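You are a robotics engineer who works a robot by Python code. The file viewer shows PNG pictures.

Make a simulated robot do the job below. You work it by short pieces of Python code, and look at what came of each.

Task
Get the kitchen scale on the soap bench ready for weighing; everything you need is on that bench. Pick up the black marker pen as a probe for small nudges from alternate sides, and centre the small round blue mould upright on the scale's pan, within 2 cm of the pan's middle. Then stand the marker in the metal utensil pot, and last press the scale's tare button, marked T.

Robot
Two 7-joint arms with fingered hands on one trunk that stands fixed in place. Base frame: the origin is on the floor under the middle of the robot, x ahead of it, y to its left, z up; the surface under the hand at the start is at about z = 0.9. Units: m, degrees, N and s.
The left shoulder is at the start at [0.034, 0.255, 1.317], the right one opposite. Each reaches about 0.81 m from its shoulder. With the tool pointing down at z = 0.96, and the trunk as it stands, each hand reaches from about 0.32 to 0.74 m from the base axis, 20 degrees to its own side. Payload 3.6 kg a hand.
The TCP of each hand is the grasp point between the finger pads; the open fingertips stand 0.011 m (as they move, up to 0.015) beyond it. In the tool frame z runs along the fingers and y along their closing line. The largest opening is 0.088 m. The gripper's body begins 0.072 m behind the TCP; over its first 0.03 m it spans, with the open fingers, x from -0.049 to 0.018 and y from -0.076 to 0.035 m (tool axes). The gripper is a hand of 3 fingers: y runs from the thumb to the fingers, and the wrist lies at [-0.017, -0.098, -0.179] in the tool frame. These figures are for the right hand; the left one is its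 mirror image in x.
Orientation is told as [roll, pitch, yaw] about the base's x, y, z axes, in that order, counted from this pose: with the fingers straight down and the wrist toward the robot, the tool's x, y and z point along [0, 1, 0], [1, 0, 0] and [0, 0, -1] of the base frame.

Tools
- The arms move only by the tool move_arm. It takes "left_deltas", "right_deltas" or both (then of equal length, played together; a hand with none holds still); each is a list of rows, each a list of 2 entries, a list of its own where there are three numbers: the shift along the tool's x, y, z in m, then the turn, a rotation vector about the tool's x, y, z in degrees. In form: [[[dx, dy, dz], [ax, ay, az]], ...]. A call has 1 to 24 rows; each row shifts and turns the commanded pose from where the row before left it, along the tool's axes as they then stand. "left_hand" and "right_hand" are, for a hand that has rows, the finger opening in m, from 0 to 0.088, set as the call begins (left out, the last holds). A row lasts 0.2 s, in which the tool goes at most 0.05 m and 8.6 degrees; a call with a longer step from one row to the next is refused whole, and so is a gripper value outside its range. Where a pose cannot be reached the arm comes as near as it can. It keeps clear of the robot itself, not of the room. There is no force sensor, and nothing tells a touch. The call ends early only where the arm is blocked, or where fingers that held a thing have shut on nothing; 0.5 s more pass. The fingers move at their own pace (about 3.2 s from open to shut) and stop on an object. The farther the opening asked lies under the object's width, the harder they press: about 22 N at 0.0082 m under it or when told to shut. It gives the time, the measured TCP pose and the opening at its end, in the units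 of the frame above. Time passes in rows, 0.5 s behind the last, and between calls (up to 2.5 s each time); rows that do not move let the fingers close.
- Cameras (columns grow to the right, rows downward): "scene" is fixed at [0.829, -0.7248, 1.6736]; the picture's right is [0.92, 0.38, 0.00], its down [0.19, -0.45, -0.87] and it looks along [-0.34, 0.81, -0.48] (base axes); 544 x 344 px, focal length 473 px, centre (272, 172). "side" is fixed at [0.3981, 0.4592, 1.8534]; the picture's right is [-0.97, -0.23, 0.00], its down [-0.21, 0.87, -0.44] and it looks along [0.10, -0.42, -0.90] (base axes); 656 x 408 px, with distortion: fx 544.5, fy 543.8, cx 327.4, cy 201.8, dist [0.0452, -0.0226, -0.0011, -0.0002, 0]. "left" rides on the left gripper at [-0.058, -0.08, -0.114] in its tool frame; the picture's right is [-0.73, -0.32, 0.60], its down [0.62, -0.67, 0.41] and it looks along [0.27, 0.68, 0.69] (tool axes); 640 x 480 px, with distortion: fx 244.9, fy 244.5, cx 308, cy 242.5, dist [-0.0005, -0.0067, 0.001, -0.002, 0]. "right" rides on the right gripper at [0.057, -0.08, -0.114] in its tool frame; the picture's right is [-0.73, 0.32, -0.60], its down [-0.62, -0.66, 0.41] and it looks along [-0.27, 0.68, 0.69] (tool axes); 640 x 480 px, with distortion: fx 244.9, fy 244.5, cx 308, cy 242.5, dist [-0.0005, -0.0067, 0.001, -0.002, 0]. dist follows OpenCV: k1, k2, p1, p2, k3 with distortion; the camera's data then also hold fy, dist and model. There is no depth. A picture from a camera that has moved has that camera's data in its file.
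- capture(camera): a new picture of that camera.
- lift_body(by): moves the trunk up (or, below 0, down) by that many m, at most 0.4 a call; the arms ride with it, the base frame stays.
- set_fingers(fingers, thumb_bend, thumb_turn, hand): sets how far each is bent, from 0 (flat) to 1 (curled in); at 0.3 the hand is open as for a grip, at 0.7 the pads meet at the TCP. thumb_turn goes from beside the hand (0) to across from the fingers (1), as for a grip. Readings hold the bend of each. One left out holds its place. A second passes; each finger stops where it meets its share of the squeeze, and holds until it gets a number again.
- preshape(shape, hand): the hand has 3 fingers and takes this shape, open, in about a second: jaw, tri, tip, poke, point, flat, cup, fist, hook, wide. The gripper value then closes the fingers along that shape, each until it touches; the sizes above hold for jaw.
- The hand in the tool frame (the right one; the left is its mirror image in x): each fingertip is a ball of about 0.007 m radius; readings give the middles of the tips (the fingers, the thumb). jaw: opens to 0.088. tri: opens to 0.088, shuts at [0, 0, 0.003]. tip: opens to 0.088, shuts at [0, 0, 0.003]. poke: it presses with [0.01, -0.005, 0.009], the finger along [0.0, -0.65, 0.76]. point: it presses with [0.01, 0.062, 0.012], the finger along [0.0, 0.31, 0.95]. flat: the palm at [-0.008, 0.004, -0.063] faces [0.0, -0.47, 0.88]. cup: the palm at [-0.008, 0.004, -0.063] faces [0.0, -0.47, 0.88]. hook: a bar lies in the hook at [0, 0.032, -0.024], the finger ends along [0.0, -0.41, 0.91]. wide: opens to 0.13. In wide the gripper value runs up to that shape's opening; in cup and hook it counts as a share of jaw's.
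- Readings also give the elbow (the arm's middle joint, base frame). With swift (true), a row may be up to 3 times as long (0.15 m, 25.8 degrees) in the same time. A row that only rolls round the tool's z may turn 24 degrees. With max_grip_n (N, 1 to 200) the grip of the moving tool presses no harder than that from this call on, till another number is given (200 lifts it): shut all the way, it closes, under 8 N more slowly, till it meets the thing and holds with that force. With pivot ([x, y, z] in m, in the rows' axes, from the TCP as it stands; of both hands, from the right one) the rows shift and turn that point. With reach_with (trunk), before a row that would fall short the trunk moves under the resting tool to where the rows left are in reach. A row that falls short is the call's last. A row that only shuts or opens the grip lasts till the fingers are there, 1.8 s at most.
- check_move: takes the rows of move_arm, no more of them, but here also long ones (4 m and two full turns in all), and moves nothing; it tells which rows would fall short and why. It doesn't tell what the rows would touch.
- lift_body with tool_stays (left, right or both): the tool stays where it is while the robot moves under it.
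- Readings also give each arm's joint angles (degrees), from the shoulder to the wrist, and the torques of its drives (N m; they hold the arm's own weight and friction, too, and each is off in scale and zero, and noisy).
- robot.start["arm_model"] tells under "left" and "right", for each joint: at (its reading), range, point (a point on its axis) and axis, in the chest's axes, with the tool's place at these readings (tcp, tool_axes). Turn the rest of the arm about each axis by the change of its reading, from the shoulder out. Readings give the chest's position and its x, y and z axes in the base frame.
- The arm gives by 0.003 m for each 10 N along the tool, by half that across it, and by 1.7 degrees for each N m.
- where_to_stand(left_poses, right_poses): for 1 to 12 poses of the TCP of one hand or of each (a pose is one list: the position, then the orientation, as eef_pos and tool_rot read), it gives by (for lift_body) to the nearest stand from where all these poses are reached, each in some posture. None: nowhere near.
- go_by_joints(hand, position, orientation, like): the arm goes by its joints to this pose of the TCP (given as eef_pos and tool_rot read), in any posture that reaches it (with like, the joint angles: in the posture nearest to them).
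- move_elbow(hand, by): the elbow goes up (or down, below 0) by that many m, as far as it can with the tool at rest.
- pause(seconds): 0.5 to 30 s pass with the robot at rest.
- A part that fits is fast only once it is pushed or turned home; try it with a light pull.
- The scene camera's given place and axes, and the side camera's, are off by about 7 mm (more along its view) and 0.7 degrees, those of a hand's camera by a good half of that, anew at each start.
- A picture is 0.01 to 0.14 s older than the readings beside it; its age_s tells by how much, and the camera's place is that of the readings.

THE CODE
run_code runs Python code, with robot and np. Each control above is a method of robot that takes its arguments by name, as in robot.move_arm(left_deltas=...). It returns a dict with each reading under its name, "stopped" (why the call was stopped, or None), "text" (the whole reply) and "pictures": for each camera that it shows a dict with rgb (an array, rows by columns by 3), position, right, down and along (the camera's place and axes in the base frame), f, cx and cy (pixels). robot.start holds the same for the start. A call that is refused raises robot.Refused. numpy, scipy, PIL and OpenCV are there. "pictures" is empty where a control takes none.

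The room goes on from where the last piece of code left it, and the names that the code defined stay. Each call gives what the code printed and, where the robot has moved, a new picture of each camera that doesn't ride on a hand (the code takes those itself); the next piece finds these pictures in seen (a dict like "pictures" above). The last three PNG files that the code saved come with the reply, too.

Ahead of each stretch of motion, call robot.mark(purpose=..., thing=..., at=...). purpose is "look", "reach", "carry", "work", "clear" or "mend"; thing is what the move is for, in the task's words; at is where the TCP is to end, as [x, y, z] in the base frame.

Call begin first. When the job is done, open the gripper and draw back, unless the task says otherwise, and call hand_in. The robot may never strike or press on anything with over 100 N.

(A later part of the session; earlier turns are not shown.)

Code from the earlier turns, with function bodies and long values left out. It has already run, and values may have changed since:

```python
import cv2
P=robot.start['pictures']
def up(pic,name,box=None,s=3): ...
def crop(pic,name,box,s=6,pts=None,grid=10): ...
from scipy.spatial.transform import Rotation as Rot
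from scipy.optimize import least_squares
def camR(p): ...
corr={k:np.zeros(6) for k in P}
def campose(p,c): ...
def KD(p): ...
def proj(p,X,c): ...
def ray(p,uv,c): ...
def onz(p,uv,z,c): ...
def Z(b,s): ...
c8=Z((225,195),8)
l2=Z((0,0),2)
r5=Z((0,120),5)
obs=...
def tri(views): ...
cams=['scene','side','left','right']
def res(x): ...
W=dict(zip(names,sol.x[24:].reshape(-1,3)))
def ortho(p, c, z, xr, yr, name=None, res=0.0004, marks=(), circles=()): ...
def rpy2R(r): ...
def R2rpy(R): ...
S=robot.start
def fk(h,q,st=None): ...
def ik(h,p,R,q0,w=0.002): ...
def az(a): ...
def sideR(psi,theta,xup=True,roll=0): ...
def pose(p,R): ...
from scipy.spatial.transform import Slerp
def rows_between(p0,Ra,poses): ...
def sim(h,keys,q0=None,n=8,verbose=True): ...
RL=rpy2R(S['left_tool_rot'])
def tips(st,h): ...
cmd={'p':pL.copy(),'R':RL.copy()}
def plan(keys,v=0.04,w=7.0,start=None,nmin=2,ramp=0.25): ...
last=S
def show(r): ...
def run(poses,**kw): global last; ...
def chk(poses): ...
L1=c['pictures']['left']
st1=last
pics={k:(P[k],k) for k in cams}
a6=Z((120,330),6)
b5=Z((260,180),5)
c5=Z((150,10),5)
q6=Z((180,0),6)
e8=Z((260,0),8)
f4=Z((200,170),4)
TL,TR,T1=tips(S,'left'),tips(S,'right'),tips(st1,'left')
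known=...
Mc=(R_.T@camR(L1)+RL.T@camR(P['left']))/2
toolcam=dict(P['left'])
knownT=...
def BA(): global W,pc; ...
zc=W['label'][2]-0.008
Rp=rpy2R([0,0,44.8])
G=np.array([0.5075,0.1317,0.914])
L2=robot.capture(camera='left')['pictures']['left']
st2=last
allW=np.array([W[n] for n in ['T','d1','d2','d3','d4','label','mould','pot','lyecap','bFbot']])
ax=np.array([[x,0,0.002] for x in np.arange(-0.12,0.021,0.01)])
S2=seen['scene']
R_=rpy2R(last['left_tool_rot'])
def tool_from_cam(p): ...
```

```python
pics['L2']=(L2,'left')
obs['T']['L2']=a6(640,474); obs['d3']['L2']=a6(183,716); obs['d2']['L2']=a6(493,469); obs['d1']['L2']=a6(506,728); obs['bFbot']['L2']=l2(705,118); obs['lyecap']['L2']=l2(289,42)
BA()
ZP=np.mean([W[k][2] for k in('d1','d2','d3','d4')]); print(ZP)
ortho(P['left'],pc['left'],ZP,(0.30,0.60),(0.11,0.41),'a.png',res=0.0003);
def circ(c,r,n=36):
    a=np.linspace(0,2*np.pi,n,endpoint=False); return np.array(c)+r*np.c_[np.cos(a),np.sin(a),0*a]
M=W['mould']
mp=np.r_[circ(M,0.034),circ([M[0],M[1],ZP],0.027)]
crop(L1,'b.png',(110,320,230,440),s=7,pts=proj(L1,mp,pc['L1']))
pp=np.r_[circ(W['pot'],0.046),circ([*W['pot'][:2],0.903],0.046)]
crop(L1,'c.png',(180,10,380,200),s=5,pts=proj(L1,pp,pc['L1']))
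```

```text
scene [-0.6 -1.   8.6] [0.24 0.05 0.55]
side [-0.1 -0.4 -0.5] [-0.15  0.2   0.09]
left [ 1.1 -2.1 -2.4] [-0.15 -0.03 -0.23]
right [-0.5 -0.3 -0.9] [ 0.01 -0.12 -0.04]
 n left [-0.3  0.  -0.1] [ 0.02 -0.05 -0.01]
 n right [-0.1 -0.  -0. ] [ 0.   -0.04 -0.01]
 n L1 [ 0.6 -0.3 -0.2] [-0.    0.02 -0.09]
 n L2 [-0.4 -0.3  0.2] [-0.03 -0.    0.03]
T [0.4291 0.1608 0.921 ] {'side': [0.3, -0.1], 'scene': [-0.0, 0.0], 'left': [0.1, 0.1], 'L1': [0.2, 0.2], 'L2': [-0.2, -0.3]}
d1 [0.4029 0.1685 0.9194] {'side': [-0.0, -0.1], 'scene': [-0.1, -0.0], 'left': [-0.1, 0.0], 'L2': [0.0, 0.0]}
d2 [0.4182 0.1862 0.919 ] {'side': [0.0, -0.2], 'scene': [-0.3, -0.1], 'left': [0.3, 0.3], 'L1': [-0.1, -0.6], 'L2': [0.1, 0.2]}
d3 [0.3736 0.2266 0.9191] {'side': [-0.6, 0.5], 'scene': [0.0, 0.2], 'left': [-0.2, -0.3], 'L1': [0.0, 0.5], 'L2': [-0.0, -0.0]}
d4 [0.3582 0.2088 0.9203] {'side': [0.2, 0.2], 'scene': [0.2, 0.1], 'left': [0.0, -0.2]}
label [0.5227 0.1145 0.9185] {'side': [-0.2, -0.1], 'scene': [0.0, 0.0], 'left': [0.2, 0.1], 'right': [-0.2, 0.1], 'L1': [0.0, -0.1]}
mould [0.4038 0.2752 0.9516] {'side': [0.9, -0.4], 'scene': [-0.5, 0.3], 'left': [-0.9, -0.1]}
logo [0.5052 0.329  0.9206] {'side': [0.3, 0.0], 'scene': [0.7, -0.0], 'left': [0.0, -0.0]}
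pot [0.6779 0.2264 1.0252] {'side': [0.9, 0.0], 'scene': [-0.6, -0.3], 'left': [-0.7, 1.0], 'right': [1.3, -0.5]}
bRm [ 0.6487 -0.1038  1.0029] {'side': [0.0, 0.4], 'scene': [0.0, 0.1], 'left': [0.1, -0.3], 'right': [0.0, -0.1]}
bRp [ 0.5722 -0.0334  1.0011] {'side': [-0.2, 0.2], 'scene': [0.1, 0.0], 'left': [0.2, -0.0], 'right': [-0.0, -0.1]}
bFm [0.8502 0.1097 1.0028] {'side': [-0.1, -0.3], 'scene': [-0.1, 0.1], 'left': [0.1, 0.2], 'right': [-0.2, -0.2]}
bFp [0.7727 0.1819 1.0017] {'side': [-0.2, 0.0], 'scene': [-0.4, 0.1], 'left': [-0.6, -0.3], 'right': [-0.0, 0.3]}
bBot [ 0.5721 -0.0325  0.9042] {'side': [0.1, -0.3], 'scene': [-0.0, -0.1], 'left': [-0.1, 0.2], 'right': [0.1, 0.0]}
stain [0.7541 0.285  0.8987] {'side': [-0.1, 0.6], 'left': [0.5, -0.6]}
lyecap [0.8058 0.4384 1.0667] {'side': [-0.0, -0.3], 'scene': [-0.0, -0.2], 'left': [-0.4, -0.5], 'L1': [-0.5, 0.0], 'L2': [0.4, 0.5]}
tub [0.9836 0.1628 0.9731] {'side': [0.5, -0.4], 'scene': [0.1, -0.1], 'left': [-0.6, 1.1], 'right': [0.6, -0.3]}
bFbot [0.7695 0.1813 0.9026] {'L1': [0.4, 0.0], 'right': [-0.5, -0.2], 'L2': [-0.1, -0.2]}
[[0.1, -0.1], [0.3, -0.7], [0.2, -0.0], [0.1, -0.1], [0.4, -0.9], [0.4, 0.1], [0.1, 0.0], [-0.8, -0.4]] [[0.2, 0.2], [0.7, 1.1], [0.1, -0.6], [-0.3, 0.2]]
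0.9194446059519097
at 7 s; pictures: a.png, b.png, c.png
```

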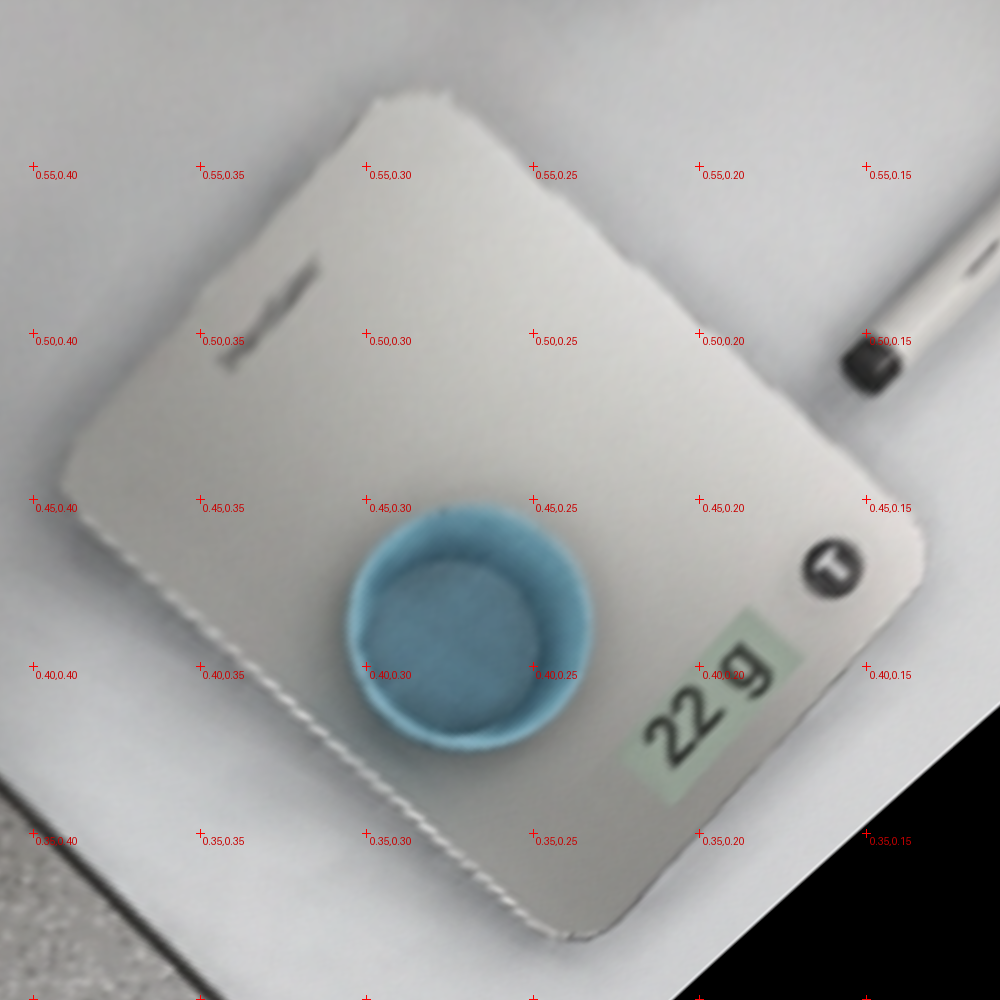

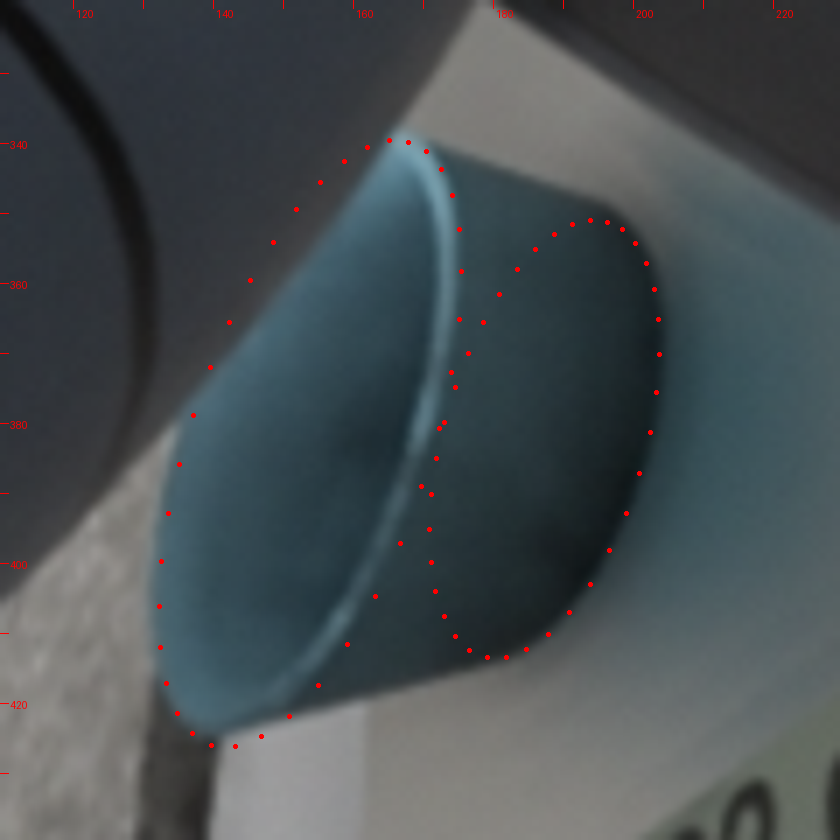

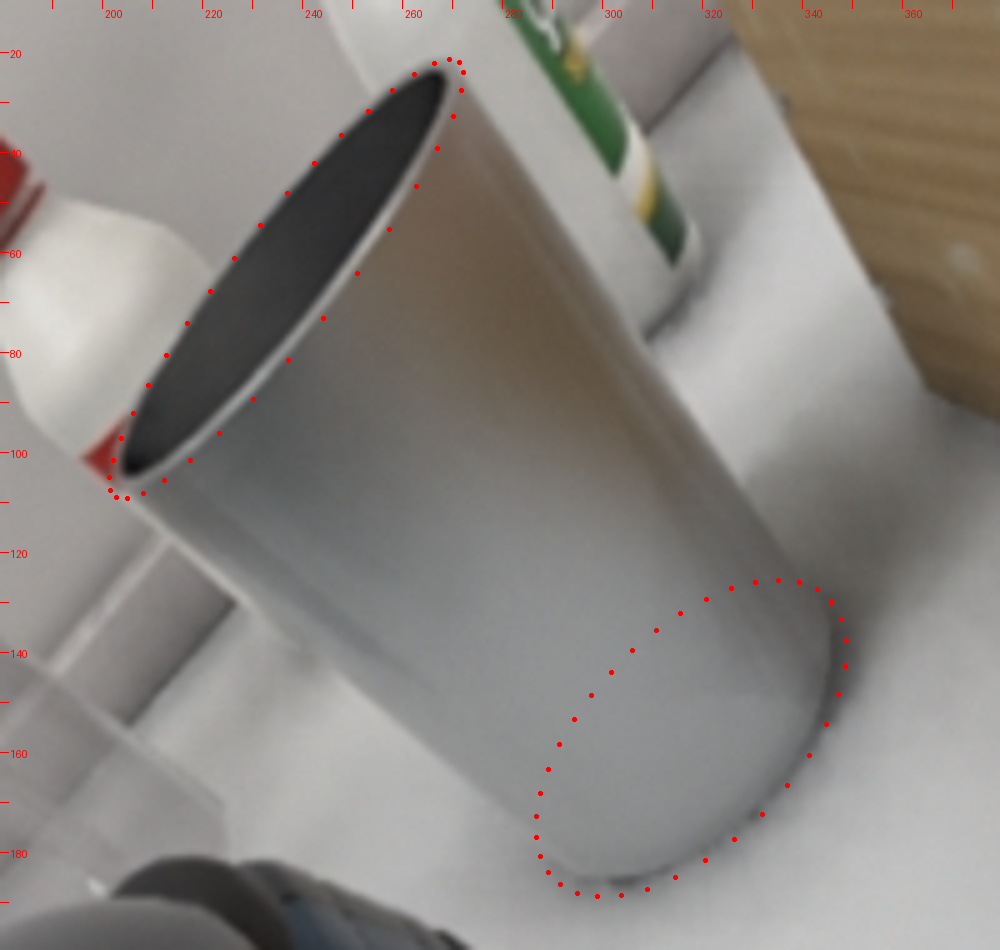

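```python
PC=np.array([0.4444,0.2616]); M=np.array([0.4045,0.2755]); GOAL=PC+0.004*np.array([0.675,0.738])
TIP=np.array([-0.114,0,0.005]); ZR=0.952; RC=0.034+0.0087
Rn=sideR(5,5)
def tcp_for(xy,ztip,R=None):
    R=Rn if R is None else R
    # marker axis passes xy at rim height when the tip is at working height 0.932
    d=R[:,0]; tip=np.r_[xy,ZR]-d*(ZR-0.932)/d[2]; tip[2]=ztip
    return tip-R@TIP
d1=az(-62)[:2]; s1=M-d1*(RC+0.010)
sl=Slerp([0,1],Rot.from_matrix([Rp,Rn])); Ri=lambda s:sl(s).as_matrix()
keys=[(G+[-0.002,0.003,0.05],Rp),([0.47,0.20,1.05],Ri(0.33)),([0.42,0.28,1.095],Ri(0.72)),(tcp_for(s1,0.97),Rn)]
pl=plan(keys,v=0.04,w=8.4,ramp=0.08)
chk(pl)
q=np.array(last['left_joint angles'])
for p,R in pl:
    q,e=ik('left',p,R,q); pts=fk('left',q)[2]
    print(np.round(p,3),'tip',np.round(p+R@TIP,3),'cam',np.round(p+R@toolcam['position'],3),'wr',np.round(pts[5],2),np.round(q),round(e,2))
d2=az(33)[:2]
chk(keys+[(tcp_for(s1,0.932),Rn),(tcp_for(M-np.array([0.055,0]),0.932),Rn),(tcp_for(M+0.016*d1-d2*0.055,0.932),Rn),(tcp_for(GOAL-d2*RC,0.932),Rn)])
```

```text
21 every row is in reach
left fingertips at the last pose, as now bent (base frame): [[0.385, 0.309, 1.076], [0.387, 0.309, 1.095], [0.383, 0.334, 1.086]]
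[0.507 0.132 0.928] tip [0.588 0.051 0.923] cam [0.491 0.035 1.042] wr [0.43 0.08 1.11] [ 55.  18. -77.  86.  20. -99. 107.] 0.0
[0.506 0.134 0.957] tip [0.586 0.053 0.952] cam [0.49  0.037 1.07 ] wr [0.42 0.08 1.14] [  57.   19.  -76.   90.   22. -103.  106.] 0.0
[0.503 0.139 0.981] tip [0.577 0.052 0.972] cam [0.476 0.035 1.087] wr [0.41 0.08 1.15] [  59.   21.  -78.   95.   20. -106.  103.] 0.0
[0.498 0.148 1.   ] tip [0.564 0.056 0.985] cam [0.457 0.038 1.094] wr [0.4  0.08 1.16] [  62.   23.  -81.  100.   18. -108.  100.] 0.0
[0.492 0.16  1.015] tip [0.549 0.063 0.994] cam [0.437 0.046 1.098] wr [0.38 0.09 1.17] [  64.   25.  -85.  105.   16. -110.   96.] 0.0
[0.485 0.173 1.028] tip [0.533 0.074 0.999] cam [0.416 0.059 1.098] wr [0.36 0.1  1.17] [  66.   29.  -88.  111.   13. -110.   92.] 0.0
[0.478 0.186 1.039] tip [0.517 0.086 1.002] cam [0.396 0.074 1.096] wr [0.34 0.11 1.17] [  68.   32.  -92.  116.    9. -110.   88.] 0.0
[0.471 0.199 1.049] tip [0.502 0.099 1.004] cam [0.376 0.09  1.092] wr [0.32 0.13 1.17] [  70.   35.  -97.  121.    5. -109.   84.] 0.0
[0.464 0.21  1.058] tip [0.487 0.112 1.005] cam [0.358 0.108 1.088] wr [0.3  0.14 1.16] [  73.   38. -101.  125.    0. -108.   80.] 0.0
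[0.457 0.222 1.067] tip [0.473 0.128 1.005] cam [0.341 0.129 1.084] wr [0.29 0.16 1.16] [  75.   42. -106.  129.   -5. -106.   76.] 0.0
[0.45  0.234 1.076] tip [0.459 0.145 1.006] cam [0.324 0.152 1.08 ] wr [0.27 0.18 1.16] [  77.   46. -111.  133.  -11. -103.   72.] 0.0
[0.443 0.246 1.083] tip [0.445 0.163 1.005] cam [0.31  0.176 1.076] wr [0.26 0.21 1.16] [  79.   50. -116.  136.  -18.  -99.   68.] 0.0
[0.435 0.258 1.089] tip [0.433 0.182 1.004] cam [0.297 0.203 1.072] wr [0.24 0.23 1.15] [  81.   55. -121.  139.  -25.  -94.   63.] 0.0
[0.428 0.269 1.093] tip [0.422 0.202 1.001] cam [0.285 0.23  1.067] wr [0.23 0.25 1.15] [  83.   60. -126.  140.  -32.  -87.   60.] 0.0
[0.421 0.279 1.095] tip [0.412 0.222 0.997] cam [0.276 0.257 1.061] wr [0.22 0.28 1.14] [  85.   66. -130.  141.  -40.  -79.   56.] 0.0
[0.413 0.288 1.095] tip [0.403 0.242 0.991] cam [0.269 0.284 1.054] wr [0.21 0.3  1.14] [  87.   71. -134.  140.  -49.  -71.   54.] 0.0
[0.406 0.297 1.094] tip [0.395 0.262 0.986] cam [0.263 0.311 1.049] wr [0.21 0.33 1.13] [  88.   77. -136.  139.  -57.  -61.   53.] 0.0
[0.399 0.306 1.092] tip [0.388 0.281 0.981] cam [0.26  0.338 1.045] wr [0.2  0.35 1.13] [  89.   83. -138.  137.  -66.  -52.   54.] 0.0
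[0.391 0.314 1.089] tip [0.383 0.301 0.976] cam [0.258 0.364 1.041] wr [0.2  0.38 1.12] [  89.   88. -138.  135.  -77.  -43.   57.] 0.0
[0.386 0.32  1.086] tip [0.379 0.315 0.972] cam [0.258 0.382 1.038] wr [0.2  0.4  1.12] [  89.   91. -137.  133.  -87.  -38.   62.] 0.0
[0.383 0.322 1.084] tip [0.378 0.322 0.97 ] cam [0.258 0.391 1.037] wr [0.2  0.4  1.12] [  89.   92. -137.  132.  -93.  -36.   65.] 0.0
8 every row is in reach
left fingertips at the last pose, as now bent (base frame): [[0.417, 0.229, 1.037], [0.418, 0.229, 1.057], [0.414, 0.254, 1.047]]
at 7 s; pictures: scene, side
```

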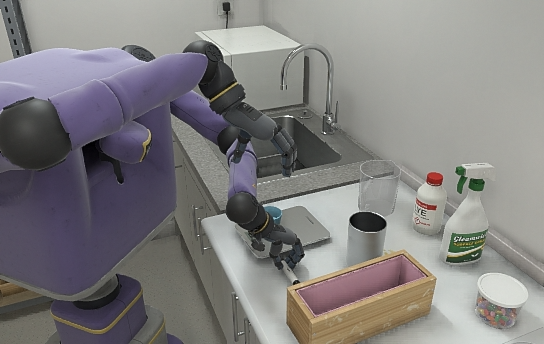

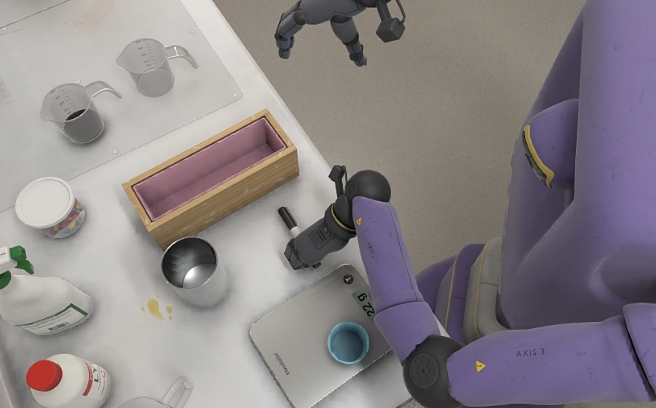

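```python
robot.mark(purpose='carry',thing='black marker pen',at=tcp_for(s1,0.97).tolist())
r=run(plan([(G+[-0.002,0.003,0.045],Rp)],v=0.025))
L3=robot.capture(camera='left')['pictures']['left']
crop(L3,'b.png',(260,150,510,360),s=5,pts=proj(toolcam,np.r_[ax,last['left_fingertips']],corr['left']))
```

```text
t 8.3 stopped None pos [0.5035, 0.1349, 0.9618] cmd [0.5055 0.1347 0.959 ] rot [0.2, -0.4, 44.8] cmd [ 0.   0.  44.8] w 0.0105
 tips [[-0.0097, 0.01, 0.0035], [0.0098, 0.0111, 0.0031], [-0.0003, -0.0123, 0.0011]] q [56.4, 19.7, -75.0, 92.0, 20.9, -105.1, 106.3] tq [8.85, -0.48, 6.32, 2.73, -0.6, -0.11, 0.04] elbow [0.2848, 0.3323, 1.1478] chest [0.0185, 0.0001, 1.3176]
at 8 s; pictures: scene, side, b.png
```

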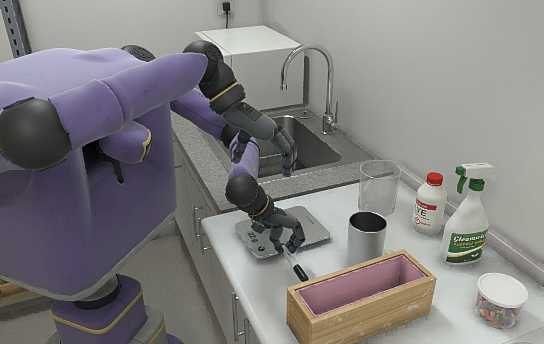

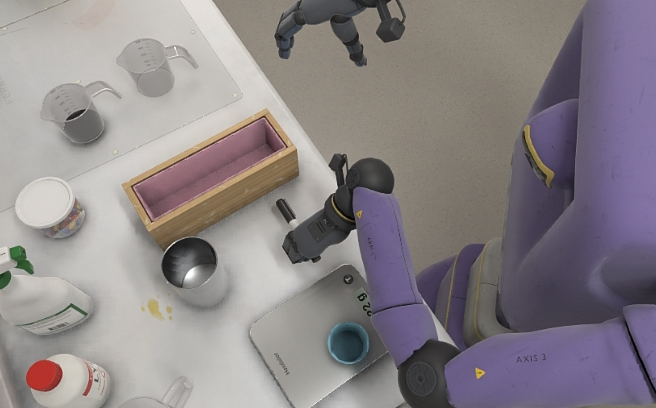

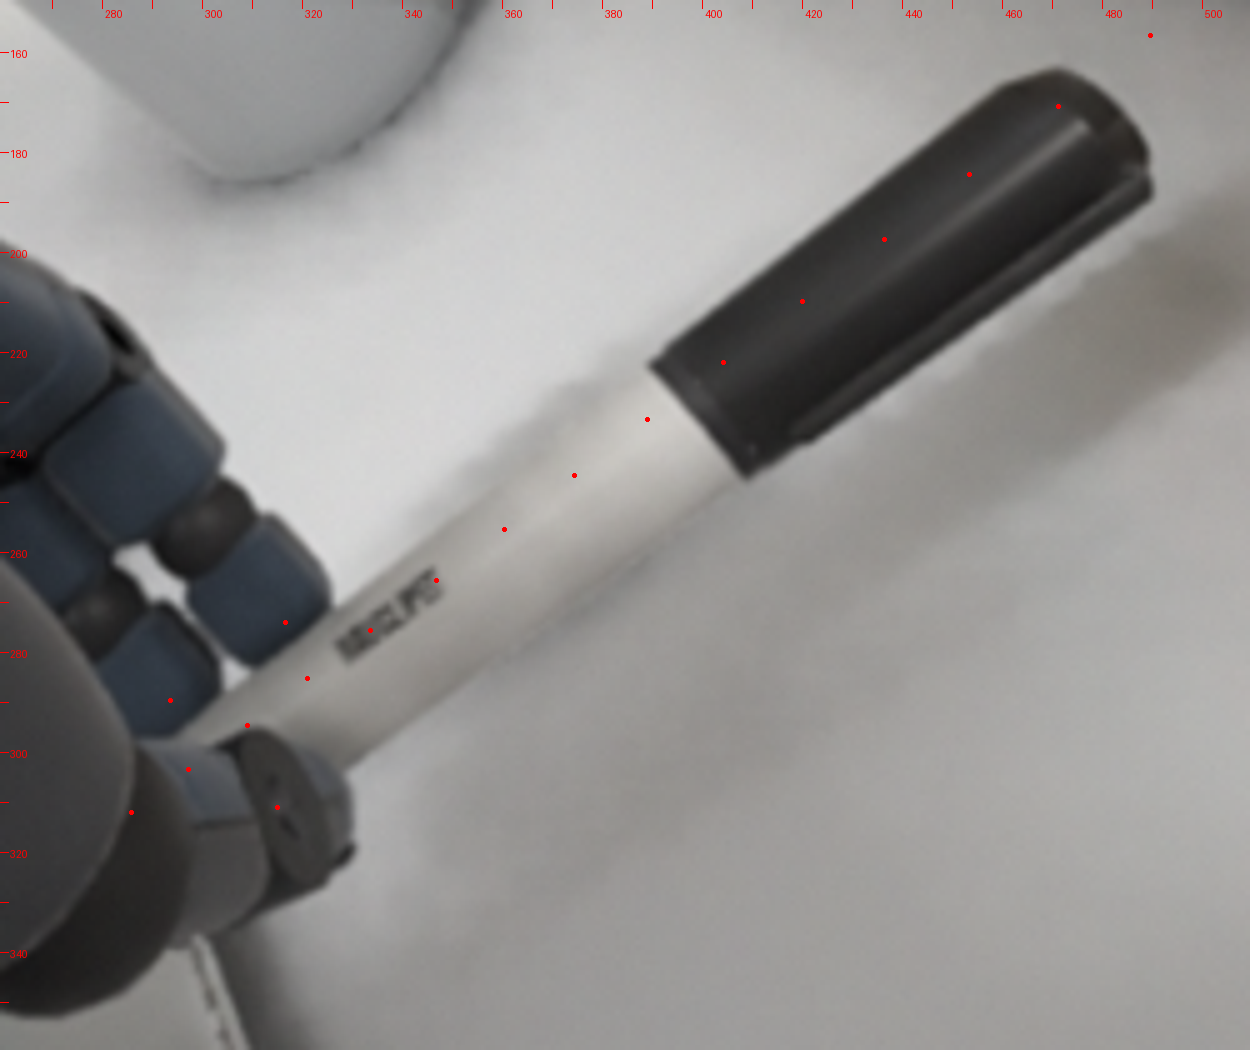

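```python
def capfeat(p):
    g=p['rgb'].astype(float).mean(2)
    sub=g[150:260,380:505]; m=(sub<85).astype(np.uint8)
    n,lab,st,ce=cv2.connectedComponentsWithStats(cv2.morphologyEx(m,cv2.MORPH_CLOSE,np.ones((3,3))))
    i=lab[203-150,440-380]; return ce[i]+[380,150],st[i]
L4=robot.capture(camera='left')['pictures']['left']
print(capfeat(L3),capfeat(L4))
def sh(a,b,box):
    A=a['rgb'][box[1]:box[3],box[0]:box[2]].mean(2).astype(np.float32);B=b['rgb'][box[1]:box[3],box[0]:box[2]].mean(2).astype(np.float32)
    return cv2.findTransformECC(A,B,np.eye(2,3,dtype=np.float32),cv2.MOTION_TRANSLATION)[1][:,2]
print(sh(L2,L3,(326,262,352,284)),sh(L3,L4,(326,262,352,284)))
```

```text
(array([441.6776, 202.8276]), array([  11,   14,   99,   82, 3434], dtype=int32)) (array([441.7755, 202.7606]), array([  10,   14,  101,   82, 3483], dtype=int32))
Traceback (most recent call last):
  File "code17", line 12, in <module>
    print(sh(L2,L3,(326,262,352,284)),sh(L3,L4,(326,262,352,284)))
          ~~^^^^^^^^^^^^^^^^^^^^^^^^^
  File "code17", line 11, in sh
    return cv2.findTransformECC(A,B,np.eye(2,3,dtype=np.float32),cv2.MOTION_TRANSLATION)[1][:,2]
           ~~~~~~~~~~~~~~~~~~~~^^^^^^^^^^^^^^^^^^^^^^^^^^^^^^^^^^^^^^^^^^^^^^^^^^^^^^^^^
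cv2.error: OpenCV(4.12.0) /io/opencv/modules/video/src/ecc.cpp:589: error: (-7:Iterations do not converge) The algorithm stopped before its convergence. The correlation is going to be minimized. Images may be uncorrelated or non-overlapped in function 'findTransformECC'
at 8 s; pictures: none, as the robot has not moved
```

```python
def sync(p=None):
    t_,R=tool_from_cam(p) if p is not None else (np.array(last['left_eef_pos']),rpy2R(last['left_tool_rot']))
    cmd['p']=(t_*2+np.array(last['left_eef_pos']))/3; cmd['R']=R
sync(L4)
keys=[([0.48,0.20,1.05],Ri(0.33)),([0.435,0.285,1.097],Ri(0.72)),(tcp_for(s1,0.97),Rn)]
pl=plan(keys,v=0.04,w=7.8,ramp=0.12)
t=robot.check_move(left_deltas=rows_between(cmd['p'],cmd['R'],pl))['text']; print(len(pl),t)
if t.startswith('every row'):
    r=run(pl)
    L5=robot.capture(camera='left')['pictures']['left']; print(capfeat(L5))
    up(L5,'l.png',s=2)
```

```text
21 every row is in reach
left fingertips at the last pose, as now bent (base frame): [[0.387, 0.311, 1.072], [0.389, 0.311, 1.092], [0.385, 0.335, 1.082]]
t 10.2 stopped stopped in row 8 (left hand): the held thing left the tool; the commanded pose is now the measured one pos [0.48, 0.2027, 1.0503] cmd [0.383  0.3223 1.084 ] rot [24.7, -24.5, 3.7] cmd [ 85.   0. -85.] w 0.0001
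 tips [[-0.0102, 0.005, 0.0031], [0.0102, 0.005, 0.0027], [-0.0002, -0.0052, 0.0028]] q [71.1, 36.1, -97.6, 120.9, 3.3, -107.2, 82.5] tq [7.69, 0.37, 6.83, 1.24, -0.77, -0.12, 0.04] elbow [0.2847, 0.4158, 1.216] chest [0.0173, 0.0016, 1.317]
(array([443.0241, 206.0797]), array([    0,     0,   125,   110, 13169], dtype=int32))
at 10 s; pictures: scene, side, l.png
```

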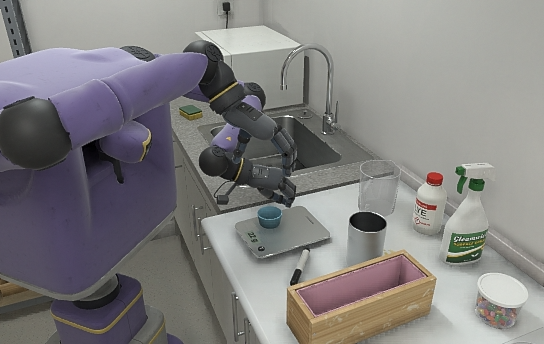

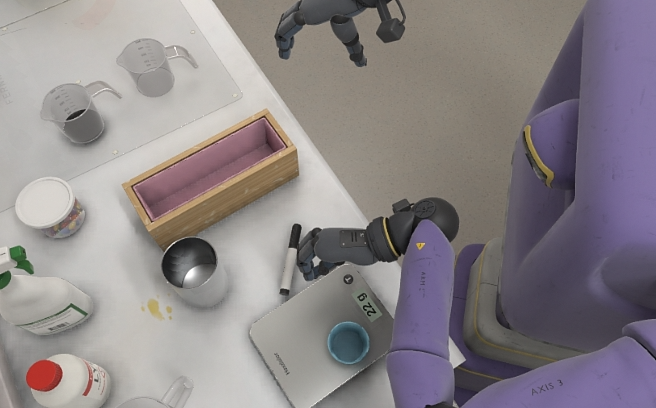

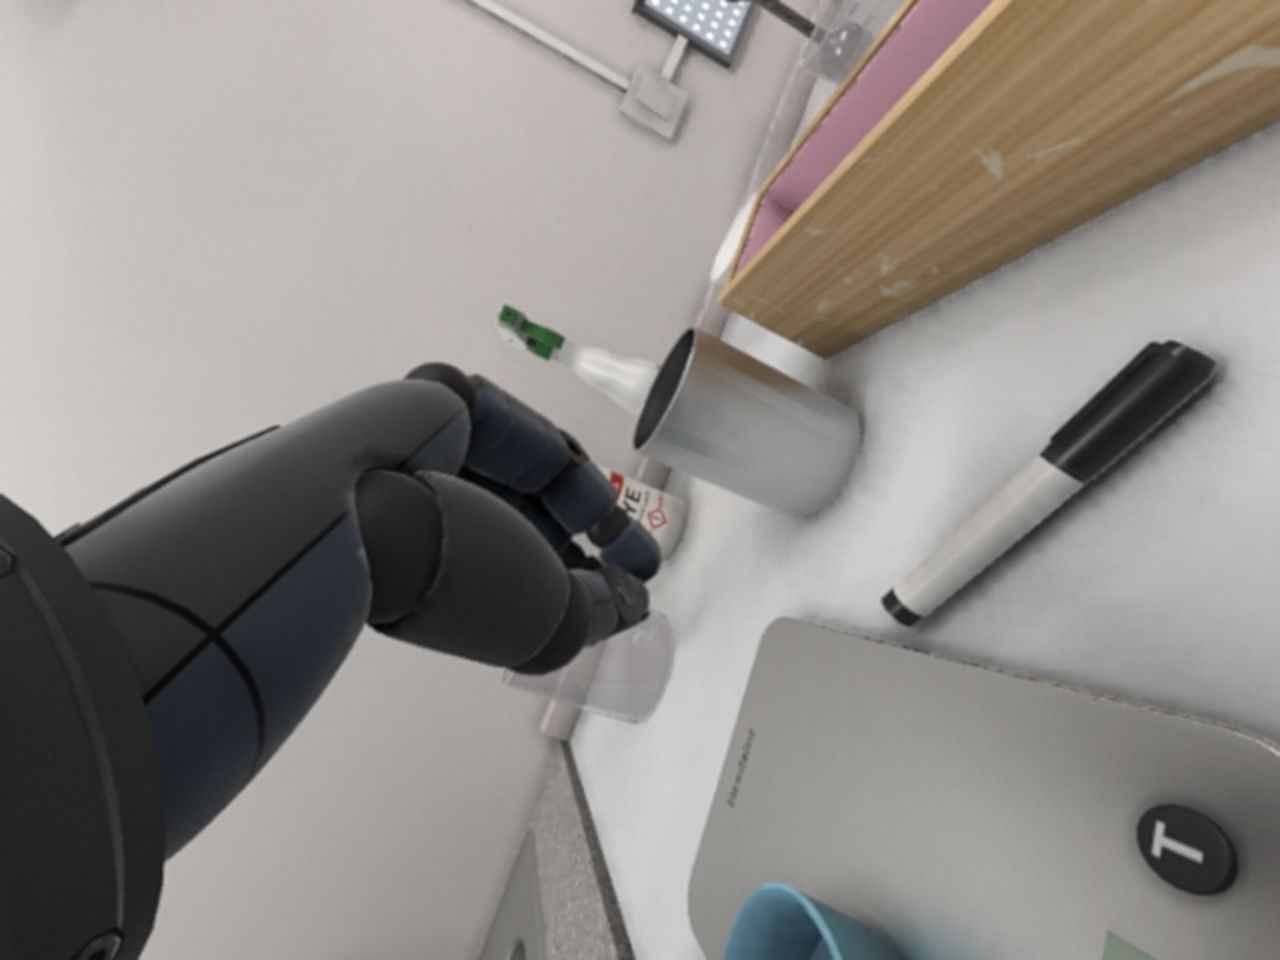

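```python
st5=last; sync(L5); S5=seen['scene']; D5=seen['side']
L6=robot.capture(camera='left')['pictures']['left']
allW=np.array([W[n] for n in ['T','d1','d2','d3','d4','logo','mould','pot','bFp','bFbot']])
crop(L6,'a.png',(300,130,640,480),s=4,pts=proj(L6,allW,corr['left']))
ortho(L6,corr['left'],0.9105,(0.45,0.63),(0.06,0.26),'b.png',res=0.0002);
ortho(D5,corr['side'],0.9105,(0.45,0.63),(0.06,0.26),'c.png',res=0.0002);
```

```text
at 11 s; pictures: a.png, b.png, c.png
```

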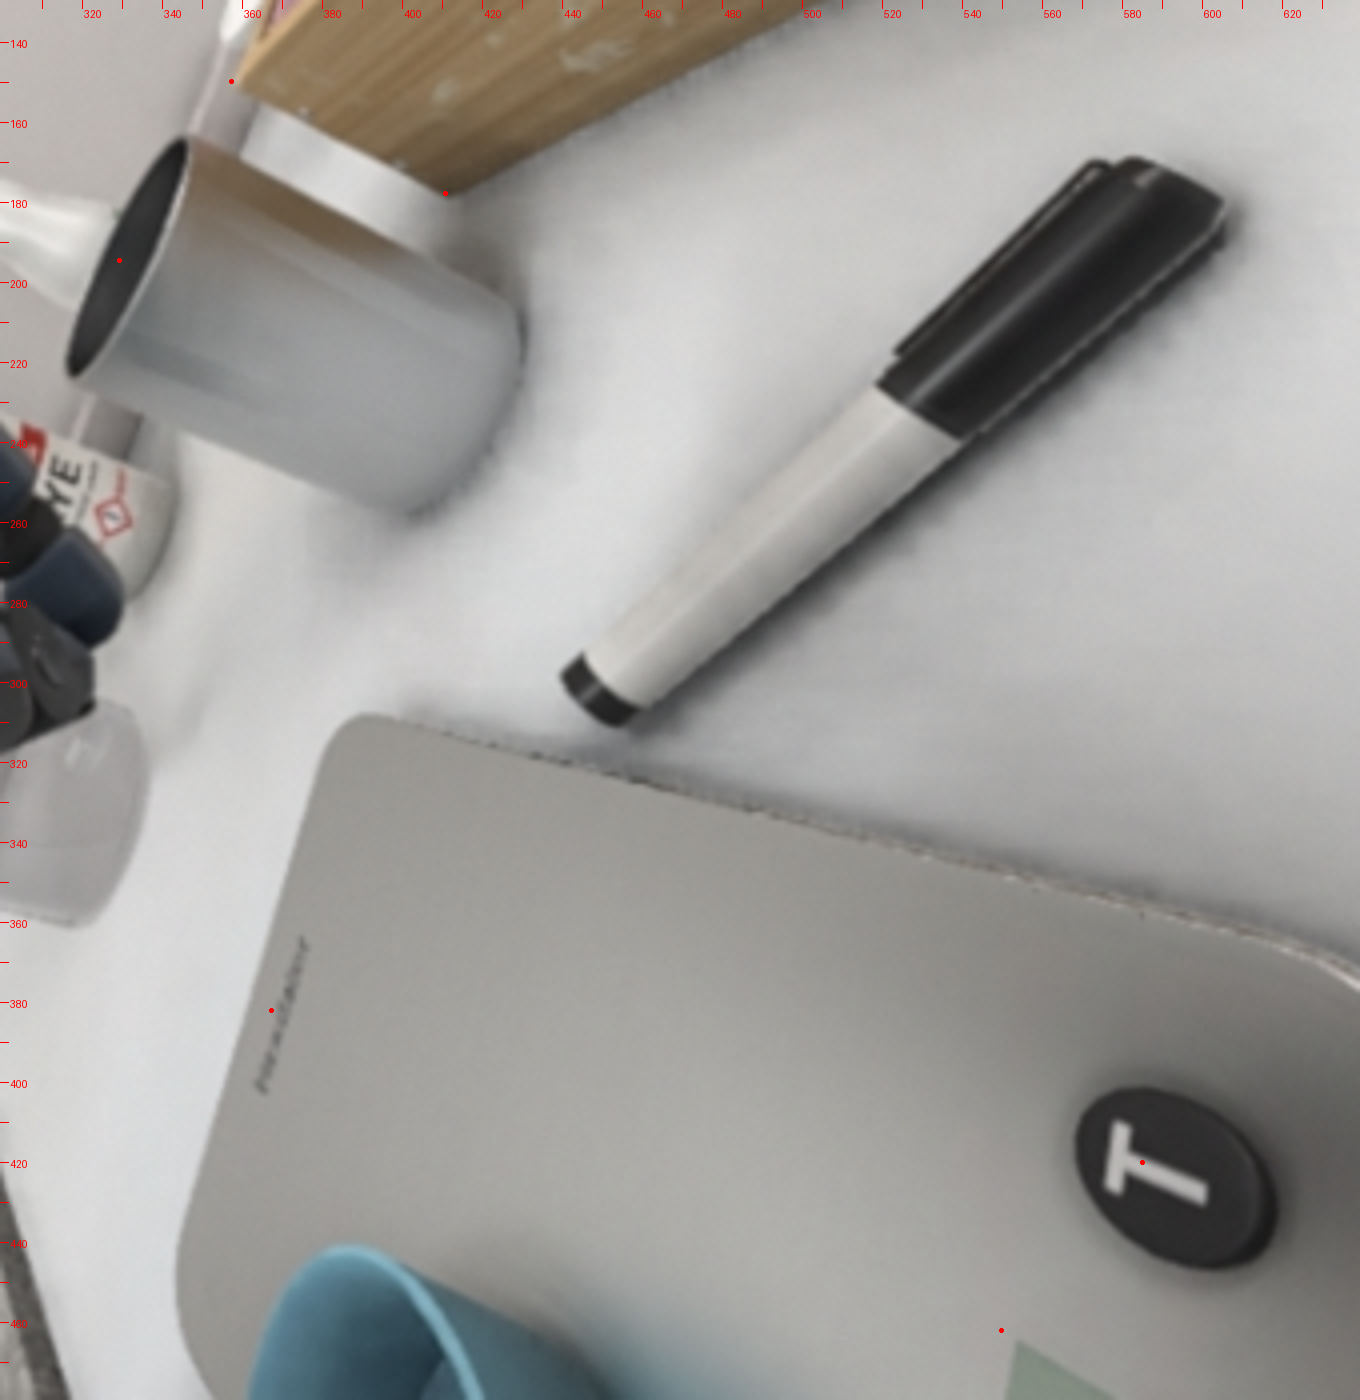

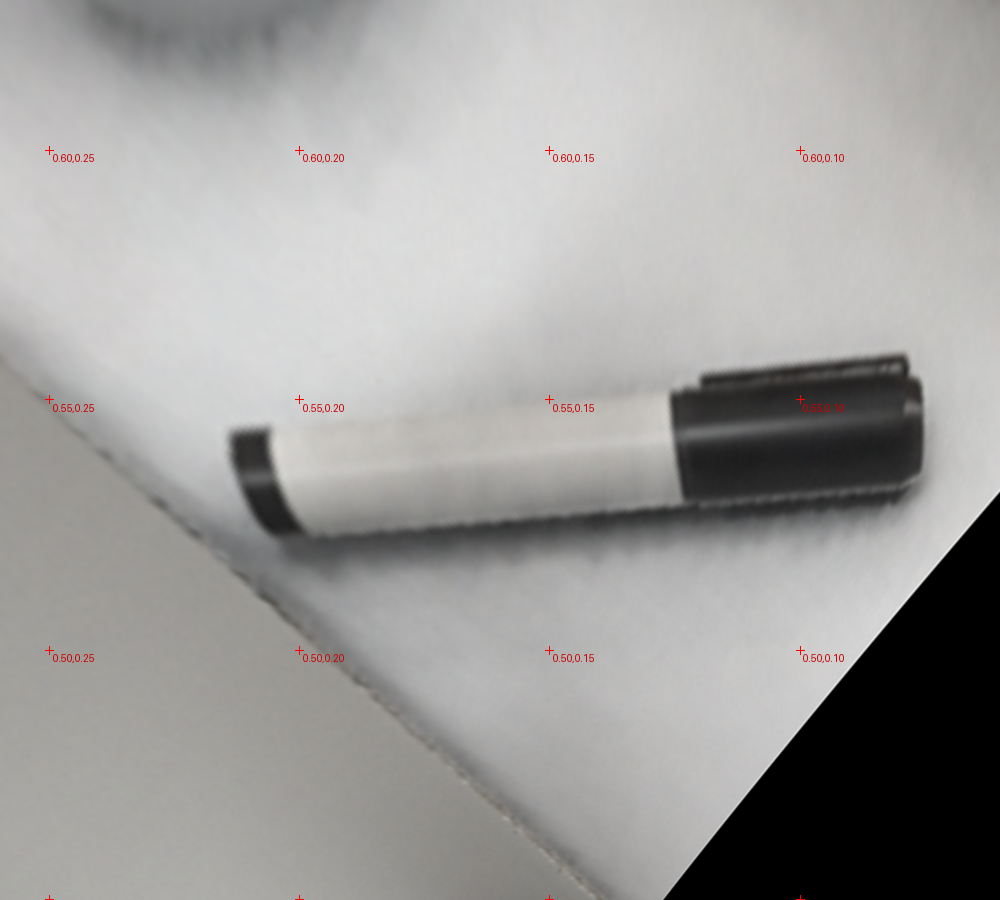

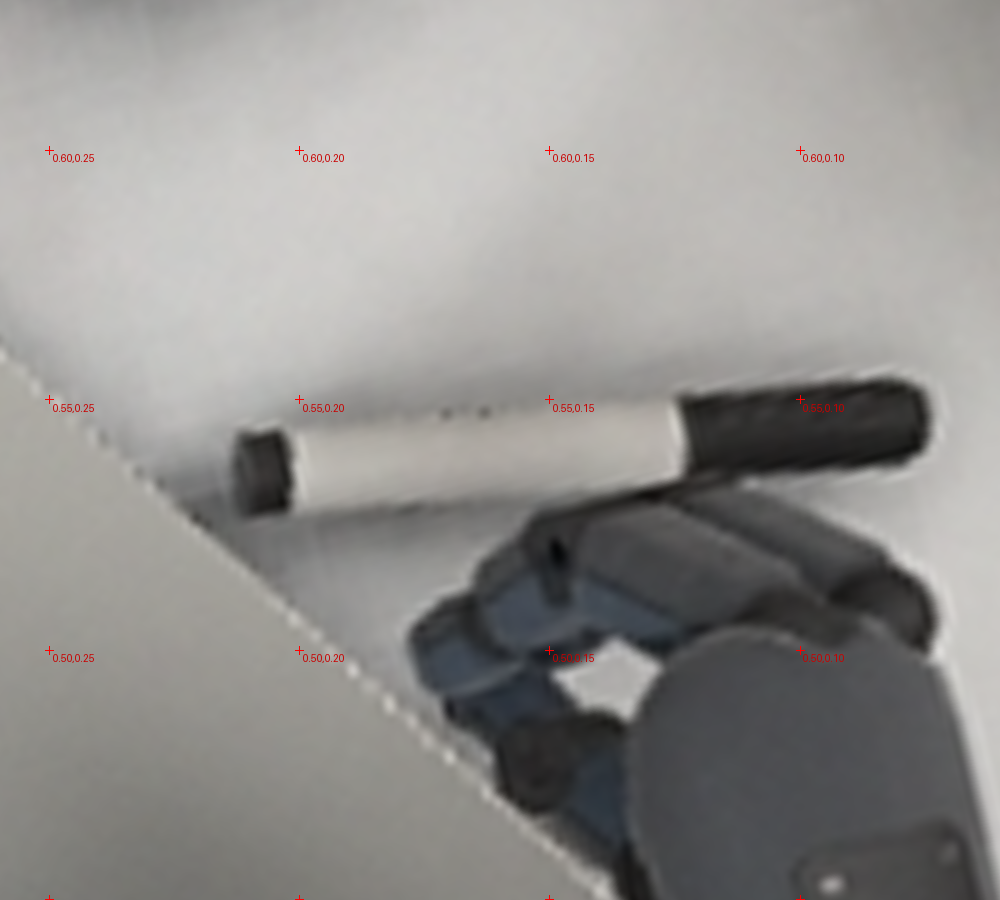

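```python
pics['L6']=(L6,'left'); g4=Z((300,130),4)
obs['T']['L6']=g4(1165,1171); obs['d2']['L6']=g4(1017,1339); obs['logo']['L6']=g4(283,1015); obs['bFp']['L6']=g4(237,87); obs['bFbot']['L6']=g4(453,197)
BA()
print(tool_from_cam(L5)[0],tool_from_cam(L6)[0],last['left_eef_pos'])
crop(S5,'a.png',(275,240,325,295),s=16)
crop(D5,'b.png',(265,215,325,305),s=12)
crop(L6,'c.png',(430,160,615,320),s=7)
RR=robot.capture(camera='right')['pictures']['right']
```

```text
scene [-0.6 -1.5  8.3] [0.2  0.05 0.57]
side [-0.2 -0.6 -0.6] [-0.19  0.2   0.08]
left [ 1.1 -1.8 -2. ] [-0.1  -0.07 -0.22]
right [-0.8 -0.3 -0.6] [ 0.01 -0.14 -0.05]
 n left [-0.2  0.2 -0.2] [-0.04 -0.02 -0.02]
 n right [-0.1 -0.  -0. ] [ 0.   -0.04 -0.02]
 n L1 [ 0.9 -0.2 -0.2] [-0.02  0.04 -0.09]
 n L2 [-0.2 -0.2  0.2] [-0.05  0.02  0.03]
 n L6 [-0.7 -0.1  0.1] [ 0.1  -0.11  0.02]
T [0.4291 0.1609 0.9202] {'side': [0.3, -0.1], 'scene': [-0.1, 0.0], 'left': [0.2, 0.1], 'L1': [0.4, 0.3], 'L2': [0.0, -0.1], 'L6': [-0.3, 0.0]}
d1 [0.4028 0.1687 0.9187] {'side': [-0.0, -0.1], 'scene': [-0.1, -0.1], 'left': [-0.1, 0.0], 'L2': [0.0, 0.0]}
d2 [0.4182 0.1865 0.9184] {'side': [-0.0, -0.2], 'scene': [-0.2, -0.2], 'left': [0.2, 0.2], 'L1': [-0.3, -0.8], 'L2': [-0.1, 0.0], 'L6': [0.3, 0.0]}
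d3 [0.3736 0.2269 0.9184] {'side': [-0.7, 0.5], 'scene': [0.1, 0.1], 'left': [-0.2, -0.3], 'L1': [0.1, 0.5], 'L2': [-0.0, -0.0]}
d4 [0.3581 0.209  0.9195] {'side': [0.2, 0.2], 'scene': [0.2, 0.1], 'left': [0.0, -0.2]}
label [0.5227 0.1148 0.9177] {'side': [-0.2, -0.1], 'scene': [0.0, -0.0], 'left': [0.2, 0.1], 'right': [-0.1, 0.1], 'L1': [0.0, -0.1]}
mould [0.4038 0.2755 0.9509] {'side': [0.8, -0.4], 'scene': [-0.5, 0.3], 'left': [-0.9, -0.1]}
logo [0.5055 0.3292 0.9188] {'side': [0.2, -0.0], 'scene': [0.7, 0.3], 'left': [0.1, 0.0], 'L6': [-0.1, 0.1]}
pot [0.6781 0.2267 1.0246] {'side': [0.9, 0.0], 'scene': [-0.6, -0.3], 'left': [-0.8, 1.0], 'right': [1.3, -0.5]}
bRm [ 0.6488 -0.1036  1.0022] {'side': [0.1, 0.4], 'scene': [0.1, 0.1], 'left': [0.0, -0.3], 'right': [-0.0, -0.1]}
bRp [ 0.5723 -0.0332  1.0005] {'side': [-0.2, 0.2], 'scene': [0.1, 0.0], 'left': [0.2, -0.0], 'right': [-0.0, -0.1]}
bFm [0.8504 0.1099 1.002 ] {'side': [-0.1, -0.3], 'scene': [-0.1, 0.1], 'left': [0.0, 0.2], 'right': [-0.1, -0.2]}
bFp [0.7729 0.1824 1.0008] {'side': [-0.1, 0.2], 'scene': [-0.5, 0.1], 'left': [-0.6, -0.1], 'right': [-0.1, 0.3], 'L6': [0.0, -0.3]}
bBot [ 0.5722 -0.0323  0.9034] {'side': [0.2, -0.3], 'scene': [0.0, -0.1], 'left': [-0.1, 0.3], 'right': [0.1, 0.0]}
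stain [0.7543 0.2853 0.8978] {'side': [-0.1, 0.6], 'left': [0.5, -0.6]}
lyecap [0.8061 0.4387 1.0663] {'side': [-0.0, -0.4], 'scene': [-0.0, -0.3], 'left': [-0.5, -0.6], 'L1': [-0.4, 0.1], 'L2': [0.4, 0.5]}
tub [0.984  0.1631 0.9723] {'side': [0.5, -0.4], 'scene': [0.1, -0.1], 'left': [-0.7, 1.1], 'right': [0.7, -0.2]}
bFbot [0.7697 0.1815 0.902 ] {'L1': [0.5, 0.1], 'right': [-0.4, -0.1], 'L2': [-0.1, -0.1], 'L6': [-0.3, -0.1]}
[[0.0, -0.1], [0.3, -0.8], [0.1, -0.2], [0.0, -0.2], [0.4, -1.1], [0.3, -0.1], [0.2, -0.2], [-0.7, -0.6]] [[0.3, 0.1], [0.7, 1.0], [0.2, -0.8], [-0.2, 0.1]]
[0.4804 0.2025 1.0486] [0.4803 0.2028 1.0483] [0.48, 0.2027, 1.0503]
at 11 s; pictures: a.png, b.png, c.png
```

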